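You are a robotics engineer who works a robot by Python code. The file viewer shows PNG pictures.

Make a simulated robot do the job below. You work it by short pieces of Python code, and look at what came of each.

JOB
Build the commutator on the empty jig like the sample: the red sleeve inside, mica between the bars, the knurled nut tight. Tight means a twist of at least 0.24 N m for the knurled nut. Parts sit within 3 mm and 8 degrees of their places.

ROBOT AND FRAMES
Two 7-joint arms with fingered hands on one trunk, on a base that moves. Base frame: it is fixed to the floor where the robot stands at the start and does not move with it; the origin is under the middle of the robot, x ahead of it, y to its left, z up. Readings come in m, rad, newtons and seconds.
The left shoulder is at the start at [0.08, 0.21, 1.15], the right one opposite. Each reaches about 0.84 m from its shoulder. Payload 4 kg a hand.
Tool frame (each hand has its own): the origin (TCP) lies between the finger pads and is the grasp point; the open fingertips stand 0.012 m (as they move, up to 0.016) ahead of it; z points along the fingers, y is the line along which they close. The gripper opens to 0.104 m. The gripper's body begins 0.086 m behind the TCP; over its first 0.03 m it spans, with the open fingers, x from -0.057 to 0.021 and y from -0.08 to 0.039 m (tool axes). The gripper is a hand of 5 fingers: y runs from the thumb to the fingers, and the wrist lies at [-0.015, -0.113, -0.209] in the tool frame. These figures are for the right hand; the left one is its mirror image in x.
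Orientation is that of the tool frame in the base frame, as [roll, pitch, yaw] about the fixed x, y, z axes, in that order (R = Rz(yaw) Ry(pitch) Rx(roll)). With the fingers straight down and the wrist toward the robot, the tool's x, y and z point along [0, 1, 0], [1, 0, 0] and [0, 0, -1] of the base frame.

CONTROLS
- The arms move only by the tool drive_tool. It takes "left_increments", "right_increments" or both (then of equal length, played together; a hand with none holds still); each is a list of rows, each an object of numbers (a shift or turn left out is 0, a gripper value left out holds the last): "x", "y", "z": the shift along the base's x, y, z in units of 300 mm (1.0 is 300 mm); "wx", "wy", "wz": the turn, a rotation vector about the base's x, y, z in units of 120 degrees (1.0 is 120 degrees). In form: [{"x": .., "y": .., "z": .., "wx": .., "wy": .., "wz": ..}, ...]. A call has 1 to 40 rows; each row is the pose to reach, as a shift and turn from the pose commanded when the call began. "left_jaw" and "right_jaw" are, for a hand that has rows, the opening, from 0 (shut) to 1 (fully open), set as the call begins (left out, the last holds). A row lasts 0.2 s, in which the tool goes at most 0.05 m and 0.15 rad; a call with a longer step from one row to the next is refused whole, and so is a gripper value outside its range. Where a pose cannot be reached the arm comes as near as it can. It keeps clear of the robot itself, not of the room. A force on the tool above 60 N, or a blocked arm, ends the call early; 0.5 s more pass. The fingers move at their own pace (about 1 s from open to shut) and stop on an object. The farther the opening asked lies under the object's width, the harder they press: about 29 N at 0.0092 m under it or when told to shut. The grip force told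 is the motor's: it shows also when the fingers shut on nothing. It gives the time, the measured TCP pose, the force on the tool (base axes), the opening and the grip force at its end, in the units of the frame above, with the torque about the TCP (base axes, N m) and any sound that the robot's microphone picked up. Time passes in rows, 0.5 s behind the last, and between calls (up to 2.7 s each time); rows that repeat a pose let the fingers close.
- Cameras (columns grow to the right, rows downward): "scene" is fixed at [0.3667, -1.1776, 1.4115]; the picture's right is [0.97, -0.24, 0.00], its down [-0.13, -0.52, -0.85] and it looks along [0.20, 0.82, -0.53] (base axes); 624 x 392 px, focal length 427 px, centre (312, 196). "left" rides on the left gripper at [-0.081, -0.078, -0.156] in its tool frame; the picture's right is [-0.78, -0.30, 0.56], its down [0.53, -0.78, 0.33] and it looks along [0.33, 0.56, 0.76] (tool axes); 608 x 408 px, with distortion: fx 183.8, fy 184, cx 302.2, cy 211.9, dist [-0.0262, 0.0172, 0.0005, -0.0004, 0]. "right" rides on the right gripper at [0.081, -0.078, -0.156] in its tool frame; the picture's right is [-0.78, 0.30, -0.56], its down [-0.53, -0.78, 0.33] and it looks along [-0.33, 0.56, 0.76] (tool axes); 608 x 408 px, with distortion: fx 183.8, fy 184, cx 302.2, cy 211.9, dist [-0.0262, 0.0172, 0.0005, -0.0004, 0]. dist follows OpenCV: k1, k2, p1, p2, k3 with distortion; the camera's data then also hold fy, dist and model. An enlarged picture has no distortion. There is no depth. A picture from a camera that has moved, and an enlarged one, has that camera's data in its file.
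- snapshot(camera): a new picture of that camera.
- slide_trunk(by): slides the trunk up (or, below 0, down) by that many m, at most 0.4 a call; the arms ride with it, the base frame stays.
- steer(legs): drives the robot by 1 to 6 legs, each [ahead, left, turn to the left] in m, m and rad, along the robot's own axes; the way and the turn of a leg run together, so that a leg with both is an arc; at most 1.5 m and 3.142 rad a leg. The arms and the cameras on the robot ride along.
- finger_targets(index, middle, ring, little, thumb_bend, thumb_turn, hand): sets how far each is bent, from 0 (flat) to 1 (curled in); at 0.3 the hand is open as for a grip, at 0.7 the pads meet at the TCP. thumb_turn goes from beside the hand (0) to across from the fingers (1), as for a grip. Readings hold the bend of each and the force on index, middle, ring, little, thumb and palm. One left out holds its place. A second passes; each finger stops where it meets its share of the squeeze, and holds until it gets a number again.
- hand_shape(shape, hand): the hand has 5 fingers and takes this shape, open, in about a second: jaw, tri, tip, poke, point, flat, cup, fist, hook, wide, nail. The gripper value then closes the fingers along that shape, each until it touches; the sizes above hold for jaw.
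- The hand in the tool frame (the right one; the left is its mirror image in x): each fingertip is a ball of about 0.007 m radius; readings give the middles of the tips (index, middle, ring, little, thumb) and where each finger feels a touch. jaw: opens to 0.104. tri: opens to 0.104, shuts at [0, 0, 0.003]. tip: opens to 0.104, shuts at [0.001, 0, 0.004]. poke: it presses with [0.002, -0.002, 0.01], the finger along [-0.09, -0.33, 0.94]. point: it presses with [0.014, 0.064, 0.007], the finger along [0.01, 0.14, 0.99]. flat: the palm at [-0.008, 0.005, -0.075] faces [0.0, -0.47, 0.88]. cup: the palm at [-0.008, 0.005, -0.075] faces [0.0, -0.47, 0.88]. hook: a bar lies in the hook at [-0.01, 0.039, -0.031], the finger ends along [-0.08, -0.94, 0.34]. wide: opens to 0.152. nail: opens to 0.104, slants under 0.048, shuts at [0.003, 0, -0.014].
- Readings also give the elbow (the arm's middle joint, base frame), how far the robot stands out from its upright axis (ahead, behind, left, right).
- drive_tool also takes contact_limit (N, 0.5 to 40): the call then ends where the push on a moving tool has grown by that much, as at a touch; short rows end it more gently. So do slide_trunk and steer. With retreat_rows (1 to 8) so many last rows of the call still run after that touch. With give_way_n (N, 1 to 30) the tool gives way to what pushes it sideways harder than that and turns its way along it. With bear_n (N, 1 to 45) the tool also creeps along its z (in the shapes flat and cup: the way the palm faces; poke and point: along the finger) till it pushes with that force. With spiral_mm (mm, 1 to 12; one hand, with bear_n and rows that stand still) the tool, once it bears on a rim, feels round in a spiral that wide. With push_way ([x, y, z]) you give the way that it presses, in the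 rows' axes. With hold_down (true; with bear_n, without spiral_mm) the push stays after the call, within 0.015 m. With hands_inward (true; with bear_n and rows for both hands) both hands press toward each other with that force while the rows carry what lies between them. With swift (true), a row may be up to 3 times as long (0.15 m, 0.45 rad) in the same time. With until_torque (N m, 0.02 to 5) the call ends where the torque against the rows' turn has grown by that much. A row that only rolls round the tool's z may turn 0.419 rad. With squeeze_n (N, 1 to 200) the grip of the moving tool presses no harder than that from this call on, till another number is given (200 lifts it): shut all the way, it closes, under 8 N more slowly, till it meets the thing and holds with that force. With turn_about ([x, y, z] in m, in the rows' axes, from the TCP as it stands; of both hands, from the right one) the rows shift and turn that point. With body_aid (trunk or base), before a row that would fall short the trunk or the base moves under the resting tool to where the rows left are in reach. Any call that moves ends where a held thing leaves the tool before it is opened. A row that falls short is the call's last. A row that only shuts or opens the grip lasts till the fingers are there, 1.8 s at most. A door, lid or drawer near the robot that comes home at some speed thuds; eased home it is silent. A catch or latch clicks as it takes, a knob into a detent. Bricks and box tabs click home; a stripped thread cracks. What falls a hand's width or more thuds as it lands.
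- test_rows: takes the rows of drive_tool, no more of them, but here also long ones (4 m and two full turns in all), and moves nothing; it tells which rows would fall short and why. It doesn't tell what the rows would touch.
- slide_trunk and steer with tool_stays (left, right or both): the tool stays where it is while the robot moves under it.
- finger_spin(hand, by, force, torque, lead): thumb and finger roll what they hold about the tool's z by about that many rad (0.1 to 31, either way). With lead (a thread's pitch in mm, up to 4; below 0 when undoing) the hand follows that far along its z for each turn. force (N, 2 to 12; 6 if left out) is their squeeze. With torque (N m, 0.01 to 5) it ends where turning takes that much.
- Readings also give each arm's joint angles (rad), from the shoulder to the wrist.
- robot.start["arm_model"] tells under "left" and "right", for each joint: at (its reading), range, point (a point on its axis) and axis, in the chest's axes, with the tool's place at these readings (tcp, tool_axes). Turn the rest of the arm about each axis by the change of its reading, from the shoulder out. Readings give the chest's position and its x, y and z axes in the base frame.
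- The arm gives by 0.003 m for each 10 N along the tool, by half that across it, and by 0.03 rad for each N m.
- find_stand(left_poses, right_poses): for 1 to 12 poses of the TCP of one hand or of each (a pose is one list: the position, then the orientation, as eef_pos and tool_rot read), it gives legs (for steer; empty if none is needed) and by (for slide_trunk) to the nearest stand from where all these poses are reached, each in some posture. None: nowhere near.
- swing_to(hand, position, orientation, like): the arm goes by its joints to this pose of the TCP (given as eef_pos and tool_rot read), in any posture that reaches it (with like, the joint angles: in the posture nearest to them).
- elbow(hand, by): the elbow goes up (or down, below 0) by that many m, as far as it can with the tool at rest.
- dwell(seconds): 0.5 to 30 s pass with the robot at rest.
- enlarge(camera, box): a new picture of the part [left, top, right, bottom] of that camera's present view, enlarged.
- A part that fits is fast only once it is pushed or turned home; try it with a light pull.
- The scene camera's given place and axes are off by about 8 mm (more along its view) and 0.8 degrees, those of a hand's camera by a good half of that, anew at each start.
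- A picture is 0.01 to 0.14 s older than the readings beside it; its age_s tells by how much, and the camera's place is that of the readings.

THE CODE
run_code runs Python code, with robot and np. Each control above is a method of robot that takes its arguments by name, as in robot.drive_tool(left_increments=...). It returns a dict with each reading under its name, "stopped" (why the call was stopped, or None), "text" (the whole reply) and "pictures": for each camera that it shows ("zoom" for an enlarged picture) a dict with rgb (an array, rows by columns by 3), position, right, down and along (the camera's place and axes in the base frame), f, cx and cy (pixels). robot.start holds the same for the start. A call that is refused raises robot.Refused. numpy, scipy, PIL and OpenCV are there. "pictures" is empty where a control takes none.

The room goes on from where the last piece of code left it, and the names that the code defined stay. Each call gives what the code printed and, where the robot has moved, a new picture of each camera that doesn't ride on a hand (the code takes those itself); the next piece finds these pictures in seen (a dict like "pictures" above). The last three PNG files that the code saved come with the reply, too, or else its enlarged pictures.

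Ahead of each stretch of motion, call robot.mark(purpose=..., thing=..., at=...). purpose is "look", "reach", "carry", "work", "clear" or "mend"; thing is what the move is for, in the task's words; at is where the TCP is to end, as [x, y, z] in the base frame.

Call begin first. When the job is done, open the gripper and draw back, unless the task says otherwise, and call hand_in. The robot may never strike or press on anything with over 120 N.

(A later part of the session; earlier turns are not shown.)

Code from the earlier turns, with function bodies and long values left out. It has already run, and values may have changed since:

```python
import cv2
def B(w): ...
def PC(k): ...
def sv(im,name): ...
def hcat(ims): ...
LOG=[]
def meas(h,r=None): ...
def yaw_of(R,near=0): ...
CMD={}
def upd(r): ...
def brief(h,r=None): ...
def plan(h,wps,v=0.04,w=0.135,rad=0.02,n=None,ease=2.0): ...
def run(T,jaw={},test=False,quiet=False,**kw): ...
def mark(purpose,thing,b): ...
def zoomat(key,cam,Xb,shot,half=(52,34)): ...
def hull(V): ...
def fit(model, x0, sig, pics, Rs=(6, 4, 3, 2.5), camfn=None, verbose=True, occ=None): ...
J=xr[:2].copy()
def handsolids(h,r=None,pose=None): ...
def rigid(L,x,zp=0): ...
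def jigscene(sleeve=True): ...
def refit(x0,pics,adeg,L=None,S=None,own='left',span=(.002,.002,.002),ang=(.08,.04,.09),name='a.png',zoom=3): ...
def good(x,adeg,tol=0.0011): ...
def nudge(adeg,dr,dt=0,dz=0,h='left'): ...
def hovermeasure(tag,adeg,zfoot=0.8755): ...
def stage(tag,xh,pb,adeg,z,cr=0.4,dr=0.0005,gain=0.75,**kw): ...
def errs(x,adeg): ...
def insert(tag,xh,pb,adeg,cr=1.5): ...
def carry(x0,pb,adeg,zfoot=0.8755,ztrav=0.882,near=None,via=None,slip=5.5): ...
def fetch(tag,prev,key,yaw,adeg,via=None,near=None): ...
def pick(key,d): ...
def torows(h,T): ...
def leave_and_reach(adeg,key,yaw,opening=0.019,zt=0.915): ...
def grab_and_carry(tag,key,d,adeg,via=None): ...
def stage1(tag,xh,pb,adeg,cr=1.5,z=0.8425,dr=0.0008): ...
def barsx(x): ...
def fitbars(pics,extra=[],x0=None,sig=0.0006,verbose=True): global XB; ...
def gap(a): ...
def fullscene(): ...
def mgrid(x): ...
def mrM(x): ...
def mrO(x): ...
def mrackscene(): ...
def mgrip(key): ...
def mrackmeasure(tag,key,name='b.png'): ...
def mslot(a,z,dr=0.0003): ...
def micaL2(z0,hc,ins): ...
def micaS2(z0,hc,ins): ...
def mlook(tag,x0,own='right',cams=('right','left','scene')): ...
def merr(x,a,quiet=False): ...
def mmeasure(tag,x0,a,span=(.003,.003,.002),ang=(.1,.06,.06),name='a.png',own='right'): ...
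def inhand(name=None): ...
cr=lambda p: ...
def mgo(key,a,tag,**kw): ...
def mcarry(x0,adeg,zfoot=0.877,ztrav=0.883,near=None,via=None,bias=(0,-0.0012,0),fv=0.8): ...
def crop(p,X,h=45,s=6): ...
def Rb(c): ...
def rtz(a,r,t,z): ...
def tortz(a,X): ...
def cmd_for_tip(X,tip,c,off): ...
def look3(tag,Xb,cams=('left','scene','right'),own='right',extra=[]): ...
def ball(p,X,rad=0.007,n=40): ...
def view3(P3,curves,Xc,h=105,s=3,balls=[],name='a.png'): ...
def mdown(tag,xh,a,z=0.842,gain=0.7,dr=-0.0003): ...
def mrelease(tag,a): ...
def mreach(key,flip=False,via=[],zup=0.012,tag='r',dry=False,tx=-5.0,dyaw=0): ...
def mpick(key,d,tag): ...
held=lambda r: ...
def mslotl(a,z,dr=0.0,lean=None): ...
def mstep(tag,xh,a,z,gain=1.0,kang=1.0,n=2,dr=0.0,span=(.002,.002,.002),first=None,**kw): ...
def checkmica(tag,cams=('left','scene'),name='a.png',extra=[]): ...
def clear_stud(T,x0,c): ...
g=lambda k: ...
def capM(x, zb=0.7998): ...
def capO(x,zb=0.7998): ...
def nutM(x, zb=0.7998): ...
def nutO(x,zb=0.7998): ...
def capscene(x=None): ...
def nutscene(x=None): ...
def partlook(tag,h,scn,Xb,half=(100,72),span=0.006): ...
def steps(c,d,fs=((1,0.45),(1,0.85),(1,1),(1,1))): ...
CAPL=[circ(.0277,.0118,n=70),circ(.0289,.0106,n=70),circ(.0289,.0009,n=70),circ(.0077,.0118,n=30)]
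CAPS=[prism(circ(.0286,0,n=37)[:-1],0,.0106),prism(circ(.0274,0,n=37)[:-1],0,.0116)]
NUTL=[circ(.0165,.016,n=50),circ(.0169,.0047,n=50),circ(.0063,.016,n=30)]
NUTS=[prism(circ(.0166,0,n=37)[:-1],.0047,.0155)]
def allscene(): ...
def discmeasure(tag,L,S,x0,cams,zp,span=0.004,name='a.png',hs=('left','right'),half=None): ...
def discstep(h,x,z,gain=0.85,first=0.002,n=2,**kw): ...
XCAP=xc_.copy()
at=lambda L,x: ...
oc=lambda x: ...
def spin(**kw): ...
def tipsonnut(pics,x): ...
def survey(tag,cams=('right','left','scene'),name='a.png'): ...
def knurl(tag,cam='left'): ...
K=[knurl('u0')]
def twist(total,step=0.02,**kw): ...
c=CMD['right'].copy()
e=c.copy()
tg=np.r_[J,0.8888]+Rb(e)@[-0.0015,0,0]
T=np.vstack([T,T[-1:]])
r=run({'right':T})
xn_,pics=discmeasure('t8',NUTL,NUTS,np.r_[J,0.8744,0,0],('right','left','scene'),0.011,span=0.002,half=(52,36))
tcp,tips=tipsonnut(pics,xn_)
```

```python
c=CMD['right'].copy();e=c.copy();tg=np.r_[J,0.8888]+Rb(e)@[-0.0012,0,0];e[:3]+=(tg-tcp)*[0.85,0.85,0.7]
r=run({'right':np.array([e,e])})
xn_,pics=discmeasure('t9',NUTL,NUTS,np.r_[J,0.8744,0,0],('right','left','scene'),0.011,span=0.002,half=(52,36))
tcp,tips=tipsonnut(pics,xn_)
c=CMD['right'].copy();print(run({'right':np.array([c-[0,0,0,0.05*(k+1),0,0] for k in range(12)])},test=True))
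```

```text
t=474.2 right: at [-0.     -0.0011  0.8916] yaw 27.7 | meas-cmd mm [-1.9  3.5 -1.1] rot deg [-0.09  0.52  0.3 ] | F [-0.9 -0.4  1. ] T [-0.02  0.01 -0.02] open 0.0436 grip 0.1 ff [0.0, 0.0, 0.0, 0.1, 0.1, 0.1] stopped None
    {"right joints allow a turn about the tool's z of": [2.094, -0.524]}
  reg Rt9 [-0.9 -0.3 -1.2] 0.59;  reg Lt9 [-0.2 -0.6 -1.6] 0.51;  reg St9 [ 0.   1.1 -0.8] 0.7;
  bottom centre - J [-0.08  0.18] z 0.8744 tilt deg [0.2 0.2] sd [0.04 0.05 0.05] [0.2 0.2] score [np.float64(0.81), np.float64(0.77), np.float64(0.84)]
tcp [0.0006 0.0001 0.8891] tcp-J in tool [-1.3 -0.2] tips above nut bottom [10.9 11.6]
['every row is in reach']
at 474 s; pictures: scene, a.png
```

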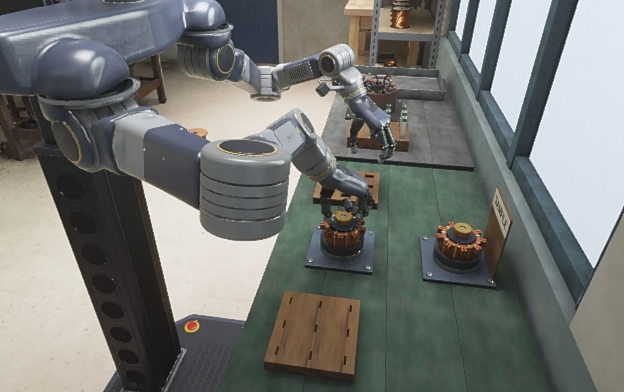

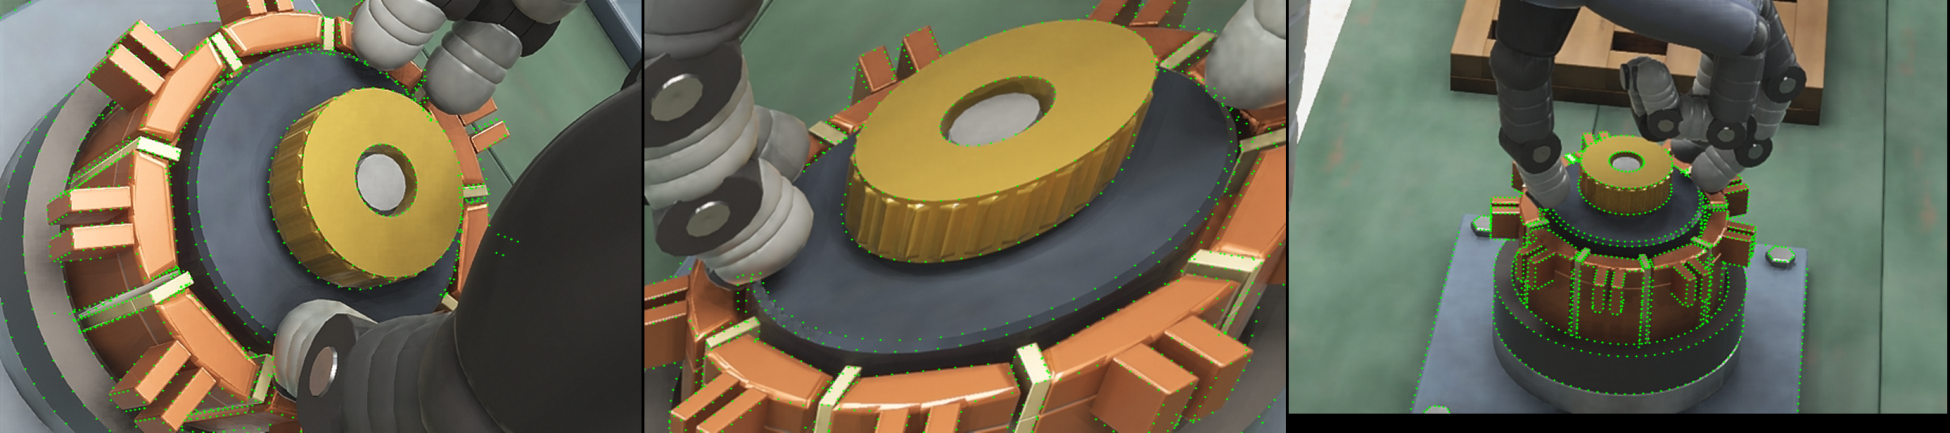

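```python
mark('work','knurled nut',np.r_[J,0.889])
r=run({'right':CMD['right'][None]},jaw={'right':0.012},squeeze_n=30);print(r['right_fingertips'])
K=[knurl('v0')]
def twist2(total,n):
    c=CMD['right'].copy();T=np.array([c-[0,0,0,total*min(1,(k+1)/n),0,0] for k in range(n+2)])
    r=run({'right':T});print(r['right_fingertips']);return r
if r['right_grasp_force']>15:
    r=twist2(0.18,4)
    K.append(knurl('v1'));sv(np.vstack(K),'b.png')
    xn_,pics=discmeasure('v2',NUTL,NUTS,np.r_[J,0.8744,0,0],('right','left','scene'),0.011,span=0.002,half=(52,36))
    tcp,tips=tipsonnut(pics,xn_)
```

```text
t=475.5 right: at [-0.0008 -0.0016  0.8912] yaw 27.6 | meas-cmd mm [-2.6  3.  -1.5] rot deg [-0.04  0.63  0.41] | F [-2.  -1.6 -0.3] T [-0.02  0.    0.  ] open 0.0234 grip 28.8 ff [13.7, 11.9, 0.0, 0.0, 27.2, 0.0] stopped None
    {'left_mean force': [0.03, -0.02, -0.01], 'right_mean force': [-0.7, -0.27, 0.28], 'right_touch': [[0.0085, 0.0156, 0.004], [-0.0073, 0.0143, 0.0041], None, None, [0.0002, -0.0154, 0.0015]], "right joints allow a turn about the tool's z of": [2.094, -0.524]}
[[0.0093, 0.0202, 0.0036], [-0.0086, 0.0179, 0.0032], [-0.0254, -0.0068, -0.0613], [-0.036, -0.0082, -0.067], [-0.0008, -0.0191, 0.0013]]
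t=477.4 right: at [-0.0019  0.0001  0.8908] yaw 17.8 | meas-cmd mm [-3.8  4.7 -1.9] rot deg [ 0.15  0.57 -0.1 ] | F [-3.1  1.4 -0.8] T [0.03 0.01 0.24] open 0.0215 grip 29.0 ff [13.6, 13.0, 0.0, 0.1, 28.5, 0.0] stopped None
    {'left_mean force': [-0.2, 0.08, 0.24], 'right_mean force': [-1.77, 2.07, 0.25], 'right_touch': [[0.007, 0.0149, 0.0027], [-0.0093, 0.0146, 0.0048], None, None, [-0.0035, -0.0156, 0.0014]], "right joints allow a turn about the tool's z of": [1.92, -0.698]}
[[0.0085, 0.0184, 0.0035], [-0.0099, 0.019, 0.0048], [-0.0257, -0.005, -0.0651], [-0.0374, -0.0051, -0.0715], [-0.0038, -0.0196, 0.0024]]
  reg Rv2 [-0.8  1.  -1. ] 0.6;  reg Lv2 [-0.2 -0.8 -1.8] 0.52;  reg Sv2 [ 0.   1.1 -0.8] 0.69;
  bottom centre - J [-0.11  0.07] z 0.8743 tilt deg [0.2 0.2] sd [0.05 0.06 0.06] [0.2 0.3] score [np.float64(0.8), np.float64(0.84), np.float64(0.85)]
tcp [-0.0002  0.0004  0.8884] tcp-J in tool [-0.9 -0.6] tips above nut bottom [10.7 11.8]
at 479 s; pictures: scene, b.png, a.png
```

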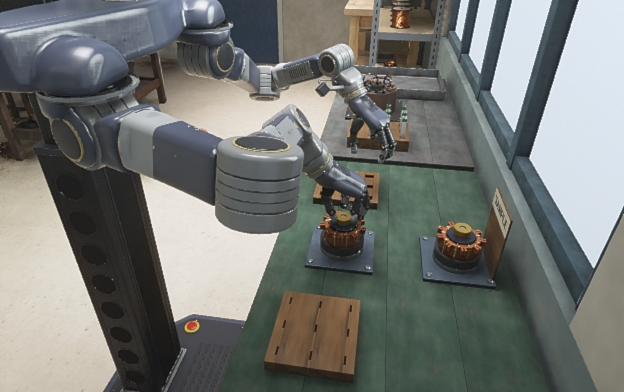

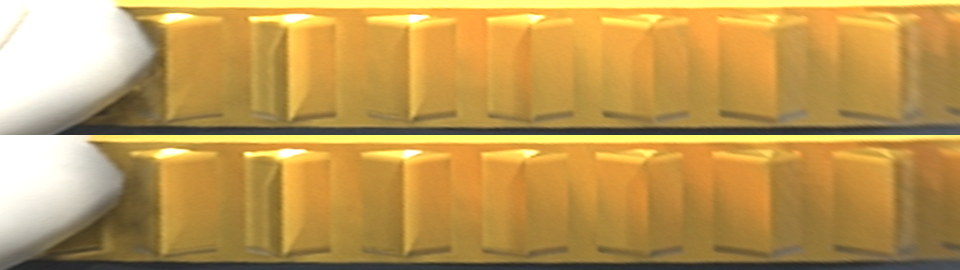

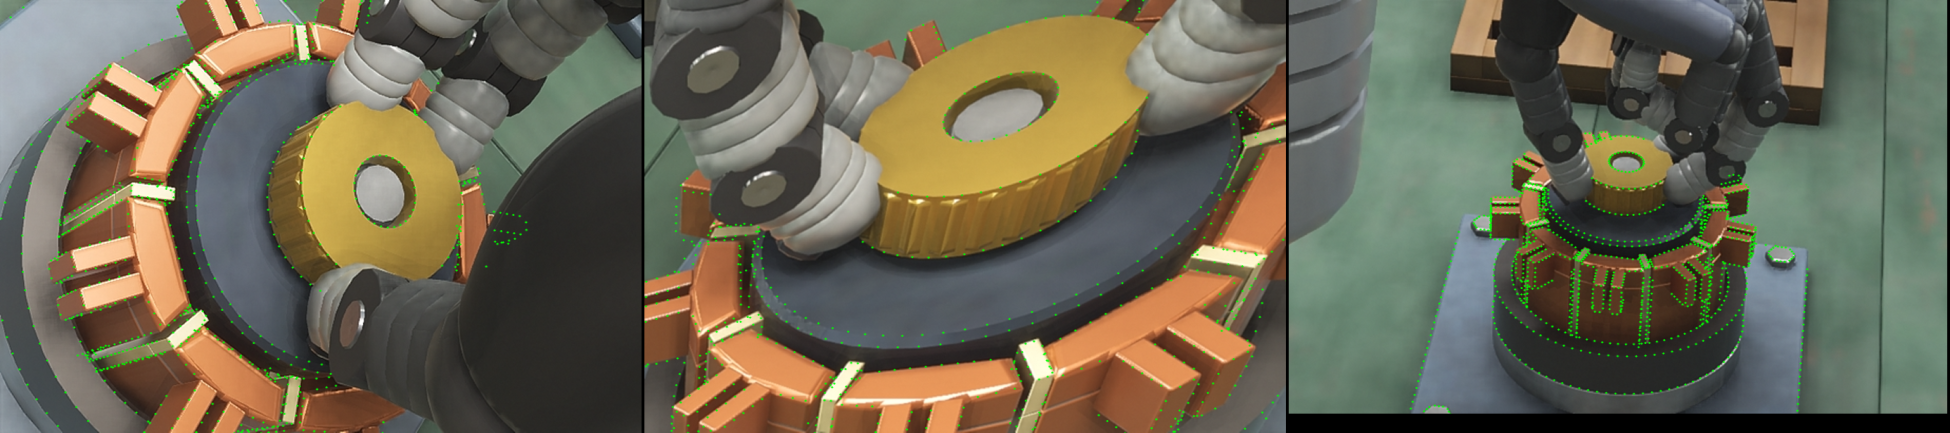

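```python
r=twist2(0.15,4)
K.append(knurl('v3'));sv(np.vstack(K),'b.png')
xn_,pics=discmeasure('v4',NUTL,NUTS,np.r_[J,0.8744,0,0],('right','left','scene'),0.011,span=0.002,half=(52,36))
tcp,tips=tipsonnut(pics,xn_)
```

```text
t=479.8 right: at [ 0.0002 -0.001   0.89  ] yaw 9.4 | meas-cmd mm [-1.7  3.6 -2.7] rot deg [-0.38  0.12 -0.33] | F [-1.9 -4.   1.5] T [ 0.01 -0.06  0.37] open 0.0204 grip 26.8 ff [15.8, 11.5, 0.0, 0.0, 29.4, 0.0] stopped None
    {'left_mean force': [0.01, -0.18, 0.04], 'right_mean force': [-3.21, -2.85, 0.88], 'right_touch': [[0.0086, 0.0151, 0.0032], [-0.0056, 0.0152, 0.0058], None, None, [-0.0007, -0.0149, 0.002]], "right joints allow a turn about the tool's z of": [1.745, -0.873]}
[[0.0103, 0.0182, 0.0037], [-0.0097, 0.0166, 0.0031], [-0.0257, -0.005, -0.0651], [-0.0374, -0.0051, -0.0715], [-0.0032, -0.0185, 0.002]]
  reg Rv4 [-0.5  1.7 -1.4] 0.6;  reg Lv4 [-0.6 -0.4 -2.4] 0.52;  reg Sv4 [ 0.   1.2 -0.9] 0.69;
  bottom centre - J [-0.11  0.04] z 0.8743 tilt deg [0.1 0.2] sd [0.05 0.06 0.06] [0.2 0.3] score [np.float64(0.83), np.float64(0.82), np.float64(0.85)]
tcp [ 0.0004 -0.0015  0.8887] tcp-J in tool [-2.9 -0.1] tips above nut bottom [10.7 12.4]
at 481 s; pictures: scene, b.png, a.png
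```

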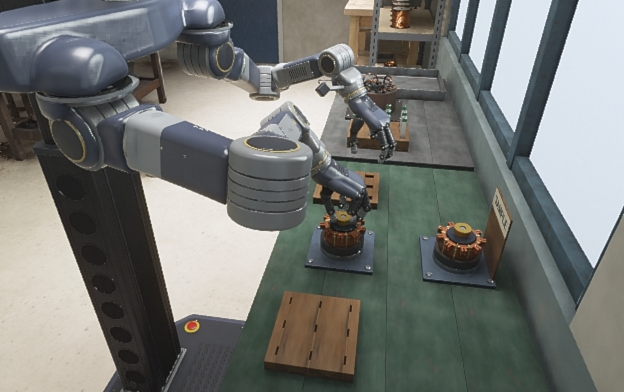

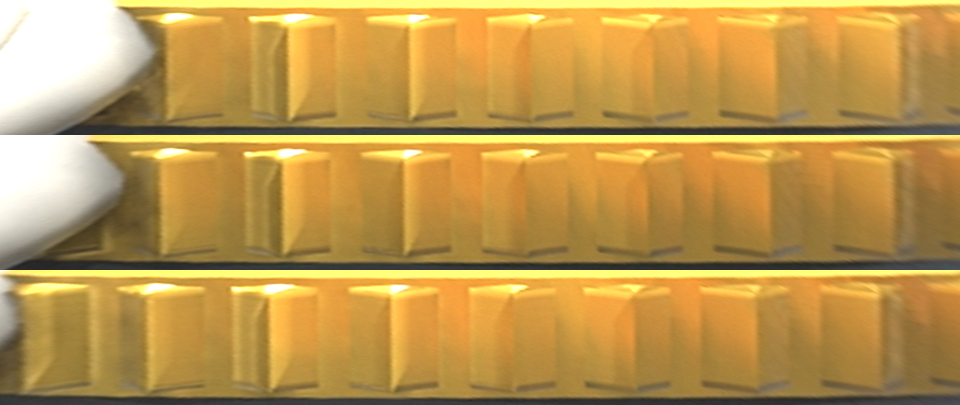

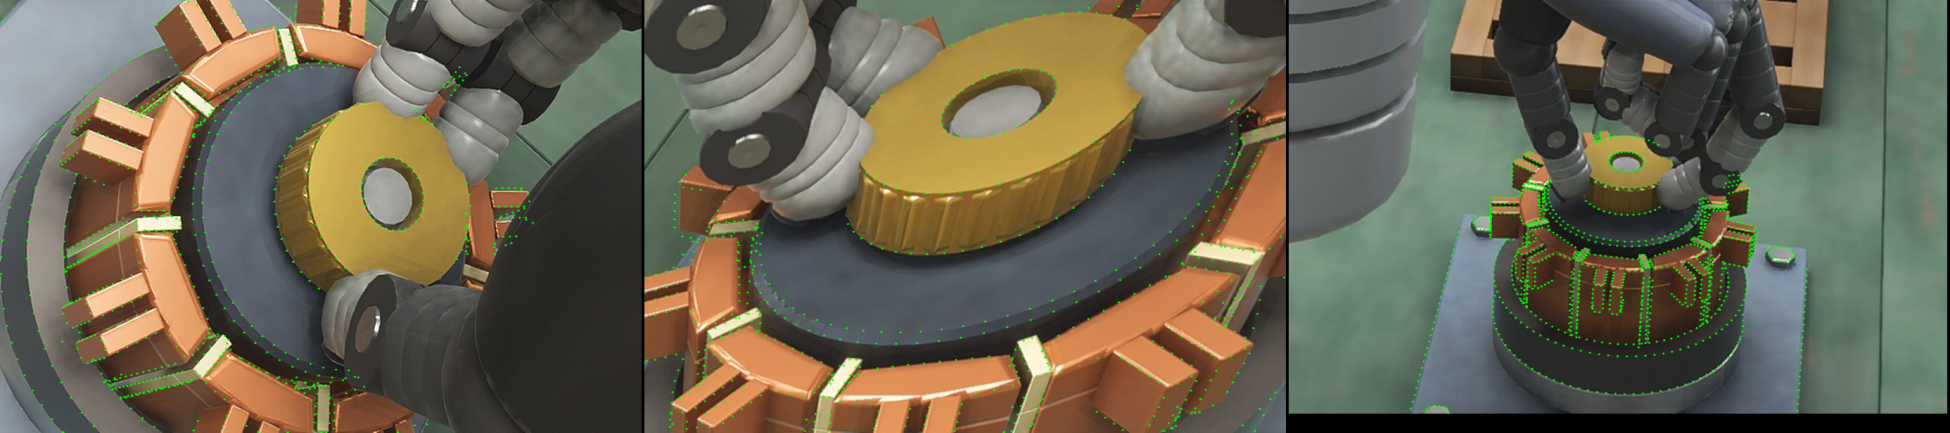

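```python
c=CMD['right'].copy();e=np.array([0.02,-0.22,0.96,np.radians(5),0,0])
T=plan('right',[[c[0],c[1],c[2]+0.05],e],v=0.04,rad=0.02)
tr=run({'right':T},test=True);print(tr)
mark('clear','knurled nut',e)
r=run({'right':c[None]},jaw={'right':0.05},squeeze_n=200)
if tr==['every row is in reach'] and max(r['right_finger forces'])<1:
    r=run({'right':T},jaw={'right':0.07})
```

```text
['every row is in reach']
t=482.5 right: at [ 0.0005 -0.0008  0.8902] yaw 9.5 | meas-cmd mm [-1.3  3.7 -2.5] rot deg [-0.26  0.06 -0.39] | F [-0.7  0.1  0.2] T [-0.02 -0.02 -0.03] open 0.0509 grip 0.1 ff [0.0, 0.0, 0.0, 0.0, 0.0, 0.0] stopped None
    {'left_mean force': [-0.11, 0.01, 0.1], 'right_mean force': [-0.64, -0.47, 0.24], "right joints allow a turn about the tool's z of": [1.745, -0.873]}
t=484.6 right: at [ 0.0185 -0.2154  0.9586] yaw 4.6 | meas-cmd mm [-1.5  4.6 -1.4] rot deg [-0.21  0.4   0.45] | F [ 0.2 -0.3 -0.9] T [0.02 0.01 0.  ] open 0.068 grip 0.0 ff [0.0, 0.0, 0.1, 0.0, 0.1, 0.1] stopped None
    {"right joints allow a turn about the tool's z of": [2.094, -3.665]}
at 485 s; pictures: scene
```

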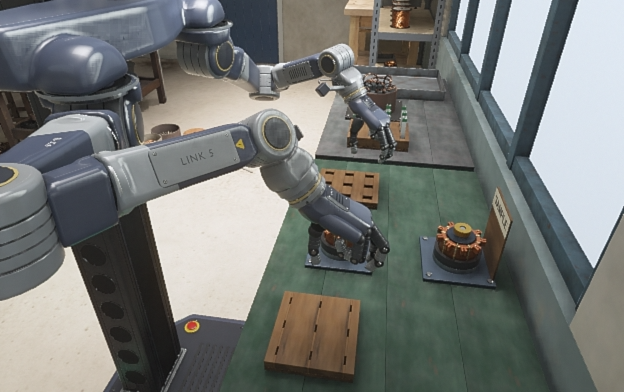

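```python
P=survey('z1',cams=('right','left'))
so=jigscene()[1]+handsolids('right')
nut=[hull(c) for c in rigid(NUTS,xn_,0.011)]
x,sd=fit(lambda x:rigid(CAPL,x,0.006),XCAP,[.001,.001,.001,.02,.02],P,Rs=(4,3,2.5),occ=lambda x:so+nut+[hull(c) for c in rigid(CAPS,x,0.006)],verbose=False);print('cap',((x[:2]-J)*1000).round(2),x[2].round(4),np.degrees(x[3:]).round(1))
x,sd=fit(lambda x:rigid(NUTL,x,0.011),xn_,[.001,.001,.001,.02,.02],P,Rs=(4,3,2.5),occ=lambda x:so+[hull(c) for c in rigid(NUTS,x,0.011)],verbose=False);print('nut',((x[:2]-J)*1000).round(2),'top',(x[2]+0.016).round(4),np.degrees(x[3:]).round(1))
print({k for r in LOG for k in r if not k.startswith(('left','right','stopped'))})
print([(r['t'],k,r[k]) for r in LOG for k in r if 'sound' in k.lower() or 'hear' in k.lower() or 'micro' in k.lower()])
zoomat('Sz9','scene',[0.24,0.0,0.85],'Sz9',(60,40));zoomat('Lz9','left',[0,0,0.86],'Lz9',(72,50))
sv(hcat([cv2.resize(np.ascontiguousarray(PC(k)['rgb']).astype(np.uint8),None,fx=1.5,fy=1.5,interpolation=cv2.INTER_CUBIC) for k in('Lz9','Sz9')]),'b.png')
```

```text
Rz1 [ 0.03 -0.09  0.07] [ 0.13 -0.13 -0.33] 0.87
Lz1 [-0.15  0.31  0.48] [-0.23  0.07 -0.37] 0.88
 bar  30: dr   0.5 dt  -0.7 dz  -0.0 yaw  -0.6 tilt   0.1   0.6 score 0.73
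 bar  70: dr   0.5 dt  -0.5 dz  -0.1 yaw  -1.5 tilt  -0.2   0.2 score 0.82
 bar 110: dr   0.5 dt  -0.4 dz  -0.2 yaw  -2.3 tilt   0.5  -0.1 score 0.81
 bar 150: dr   0.5 dt  -0.8 dz  -0.1 yaw  -1.0 tilt  -0.1   0.4 score 0.76
 bar 190: dr   0.6 dt  -0.4 dz  -0.2 yaw  -1.9 tilt   0.1  -0.3 score 0.71
 bar 230: dr   0.5 dt  -0.5 dz  -0.1 yaw  -1.5 tilt   0.0  -0.0 score 0.74
 bar 270: dr   0.5 dt  -0.4 dz  -0.0 yaw  -2.1 tilt  -0.1  -0.1 score 0.79
 bar 310: dr   0.4 dt  -0.7 dz   0.0 yaw  -1.3 tilt  -0.5   0.3 score 0.71
 bar 350: dr   0.3 dt  -0.9 dz   0.2 yaw   0.2 tilt  -0.1   0.6 score 0.78
 mica  10: dr  -0.4 dt  -0.3 dz   0.0 yaw  -0.4 tilt   0.0  -0.1 score 0.74
 mica  50: dr  -0.4 dt   0.0 dz   0.0 yaw  -0.1 tilt  -0.3  -0.7 score 0.87
 mica  90: dr   0.1 dt  -0.2 dz   0.0 yaw   0.2 tilt   0.6   0.3 score 0.88
 mica 130: dr   0.3 dt  -0.1 dz  -0.0 yaw  -1.5 tilt   0.2  -0.1 score 0.87
 mica 170: dr   0.6 dt  -0.3 dz  -0.1 yaw   3.3 tilt   0.4  -0.1 score 0.70
 mica 210: dr  -0.5 dt  -1.2 dz   0.0 yaw   1.2 tilt   0.4  -0.0 score 0.80
 mica 250: dr  -0.2 dt  -0.0 dz   0.1 yaw  -0.8 tilt   0.2  -0.3 score 0.85
 mica 290: dr  -0.4 dt  -1.2 dz  -0.0 yaw   3.8 tilt   0.1  -0.2 score 0.83
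 mica 330: dr   0.3 dt  -0.2 dz   0.1 yaw  -0.3 tilt   0.1  -0.1 score 0.86
cap [-0.01  0.62] 0.8626 [ 0.2 -0.4]
nut [0.01 0.02] top 0.8903 [-0.  -0.1]
{'t', 'chest axes', 'robot x, y, heading', 'stands out', 'fingers rolled', 'strokes', 'chest position', 'trunk travel left (down, up)'}
[]
at 485 s; pictures: a.png, b.png
```

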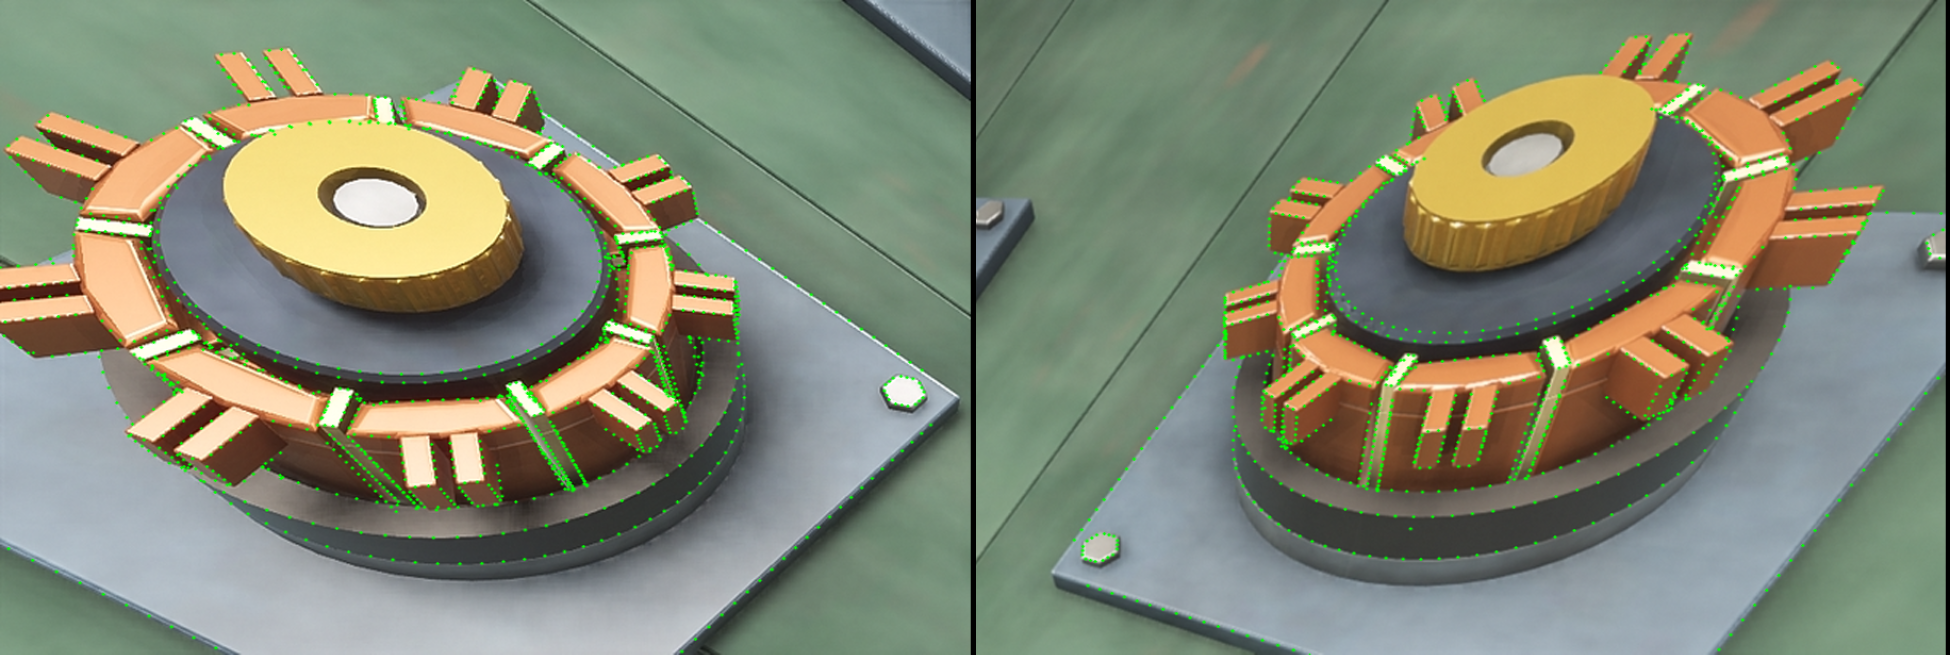

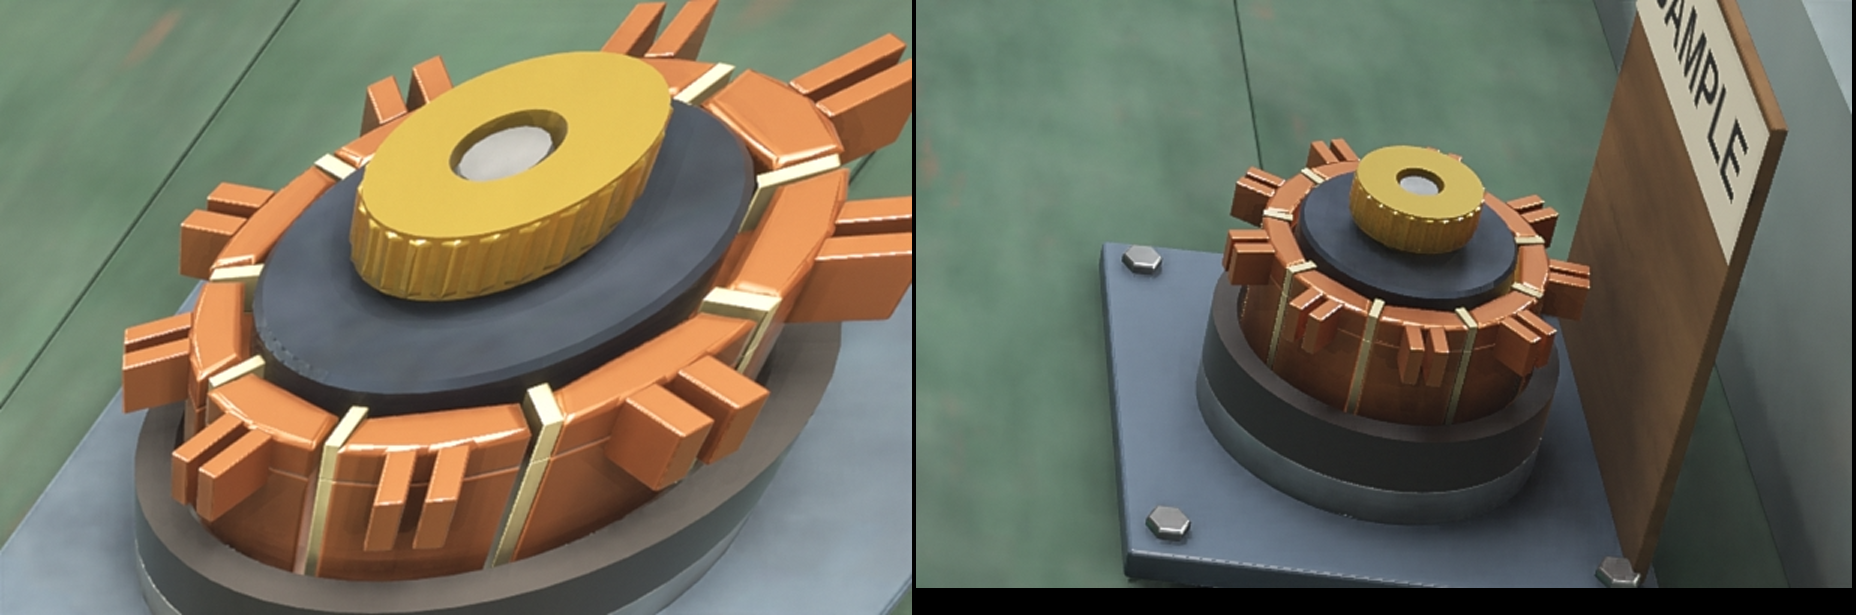

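Request:
hand_in()

```text
Handed in.
```

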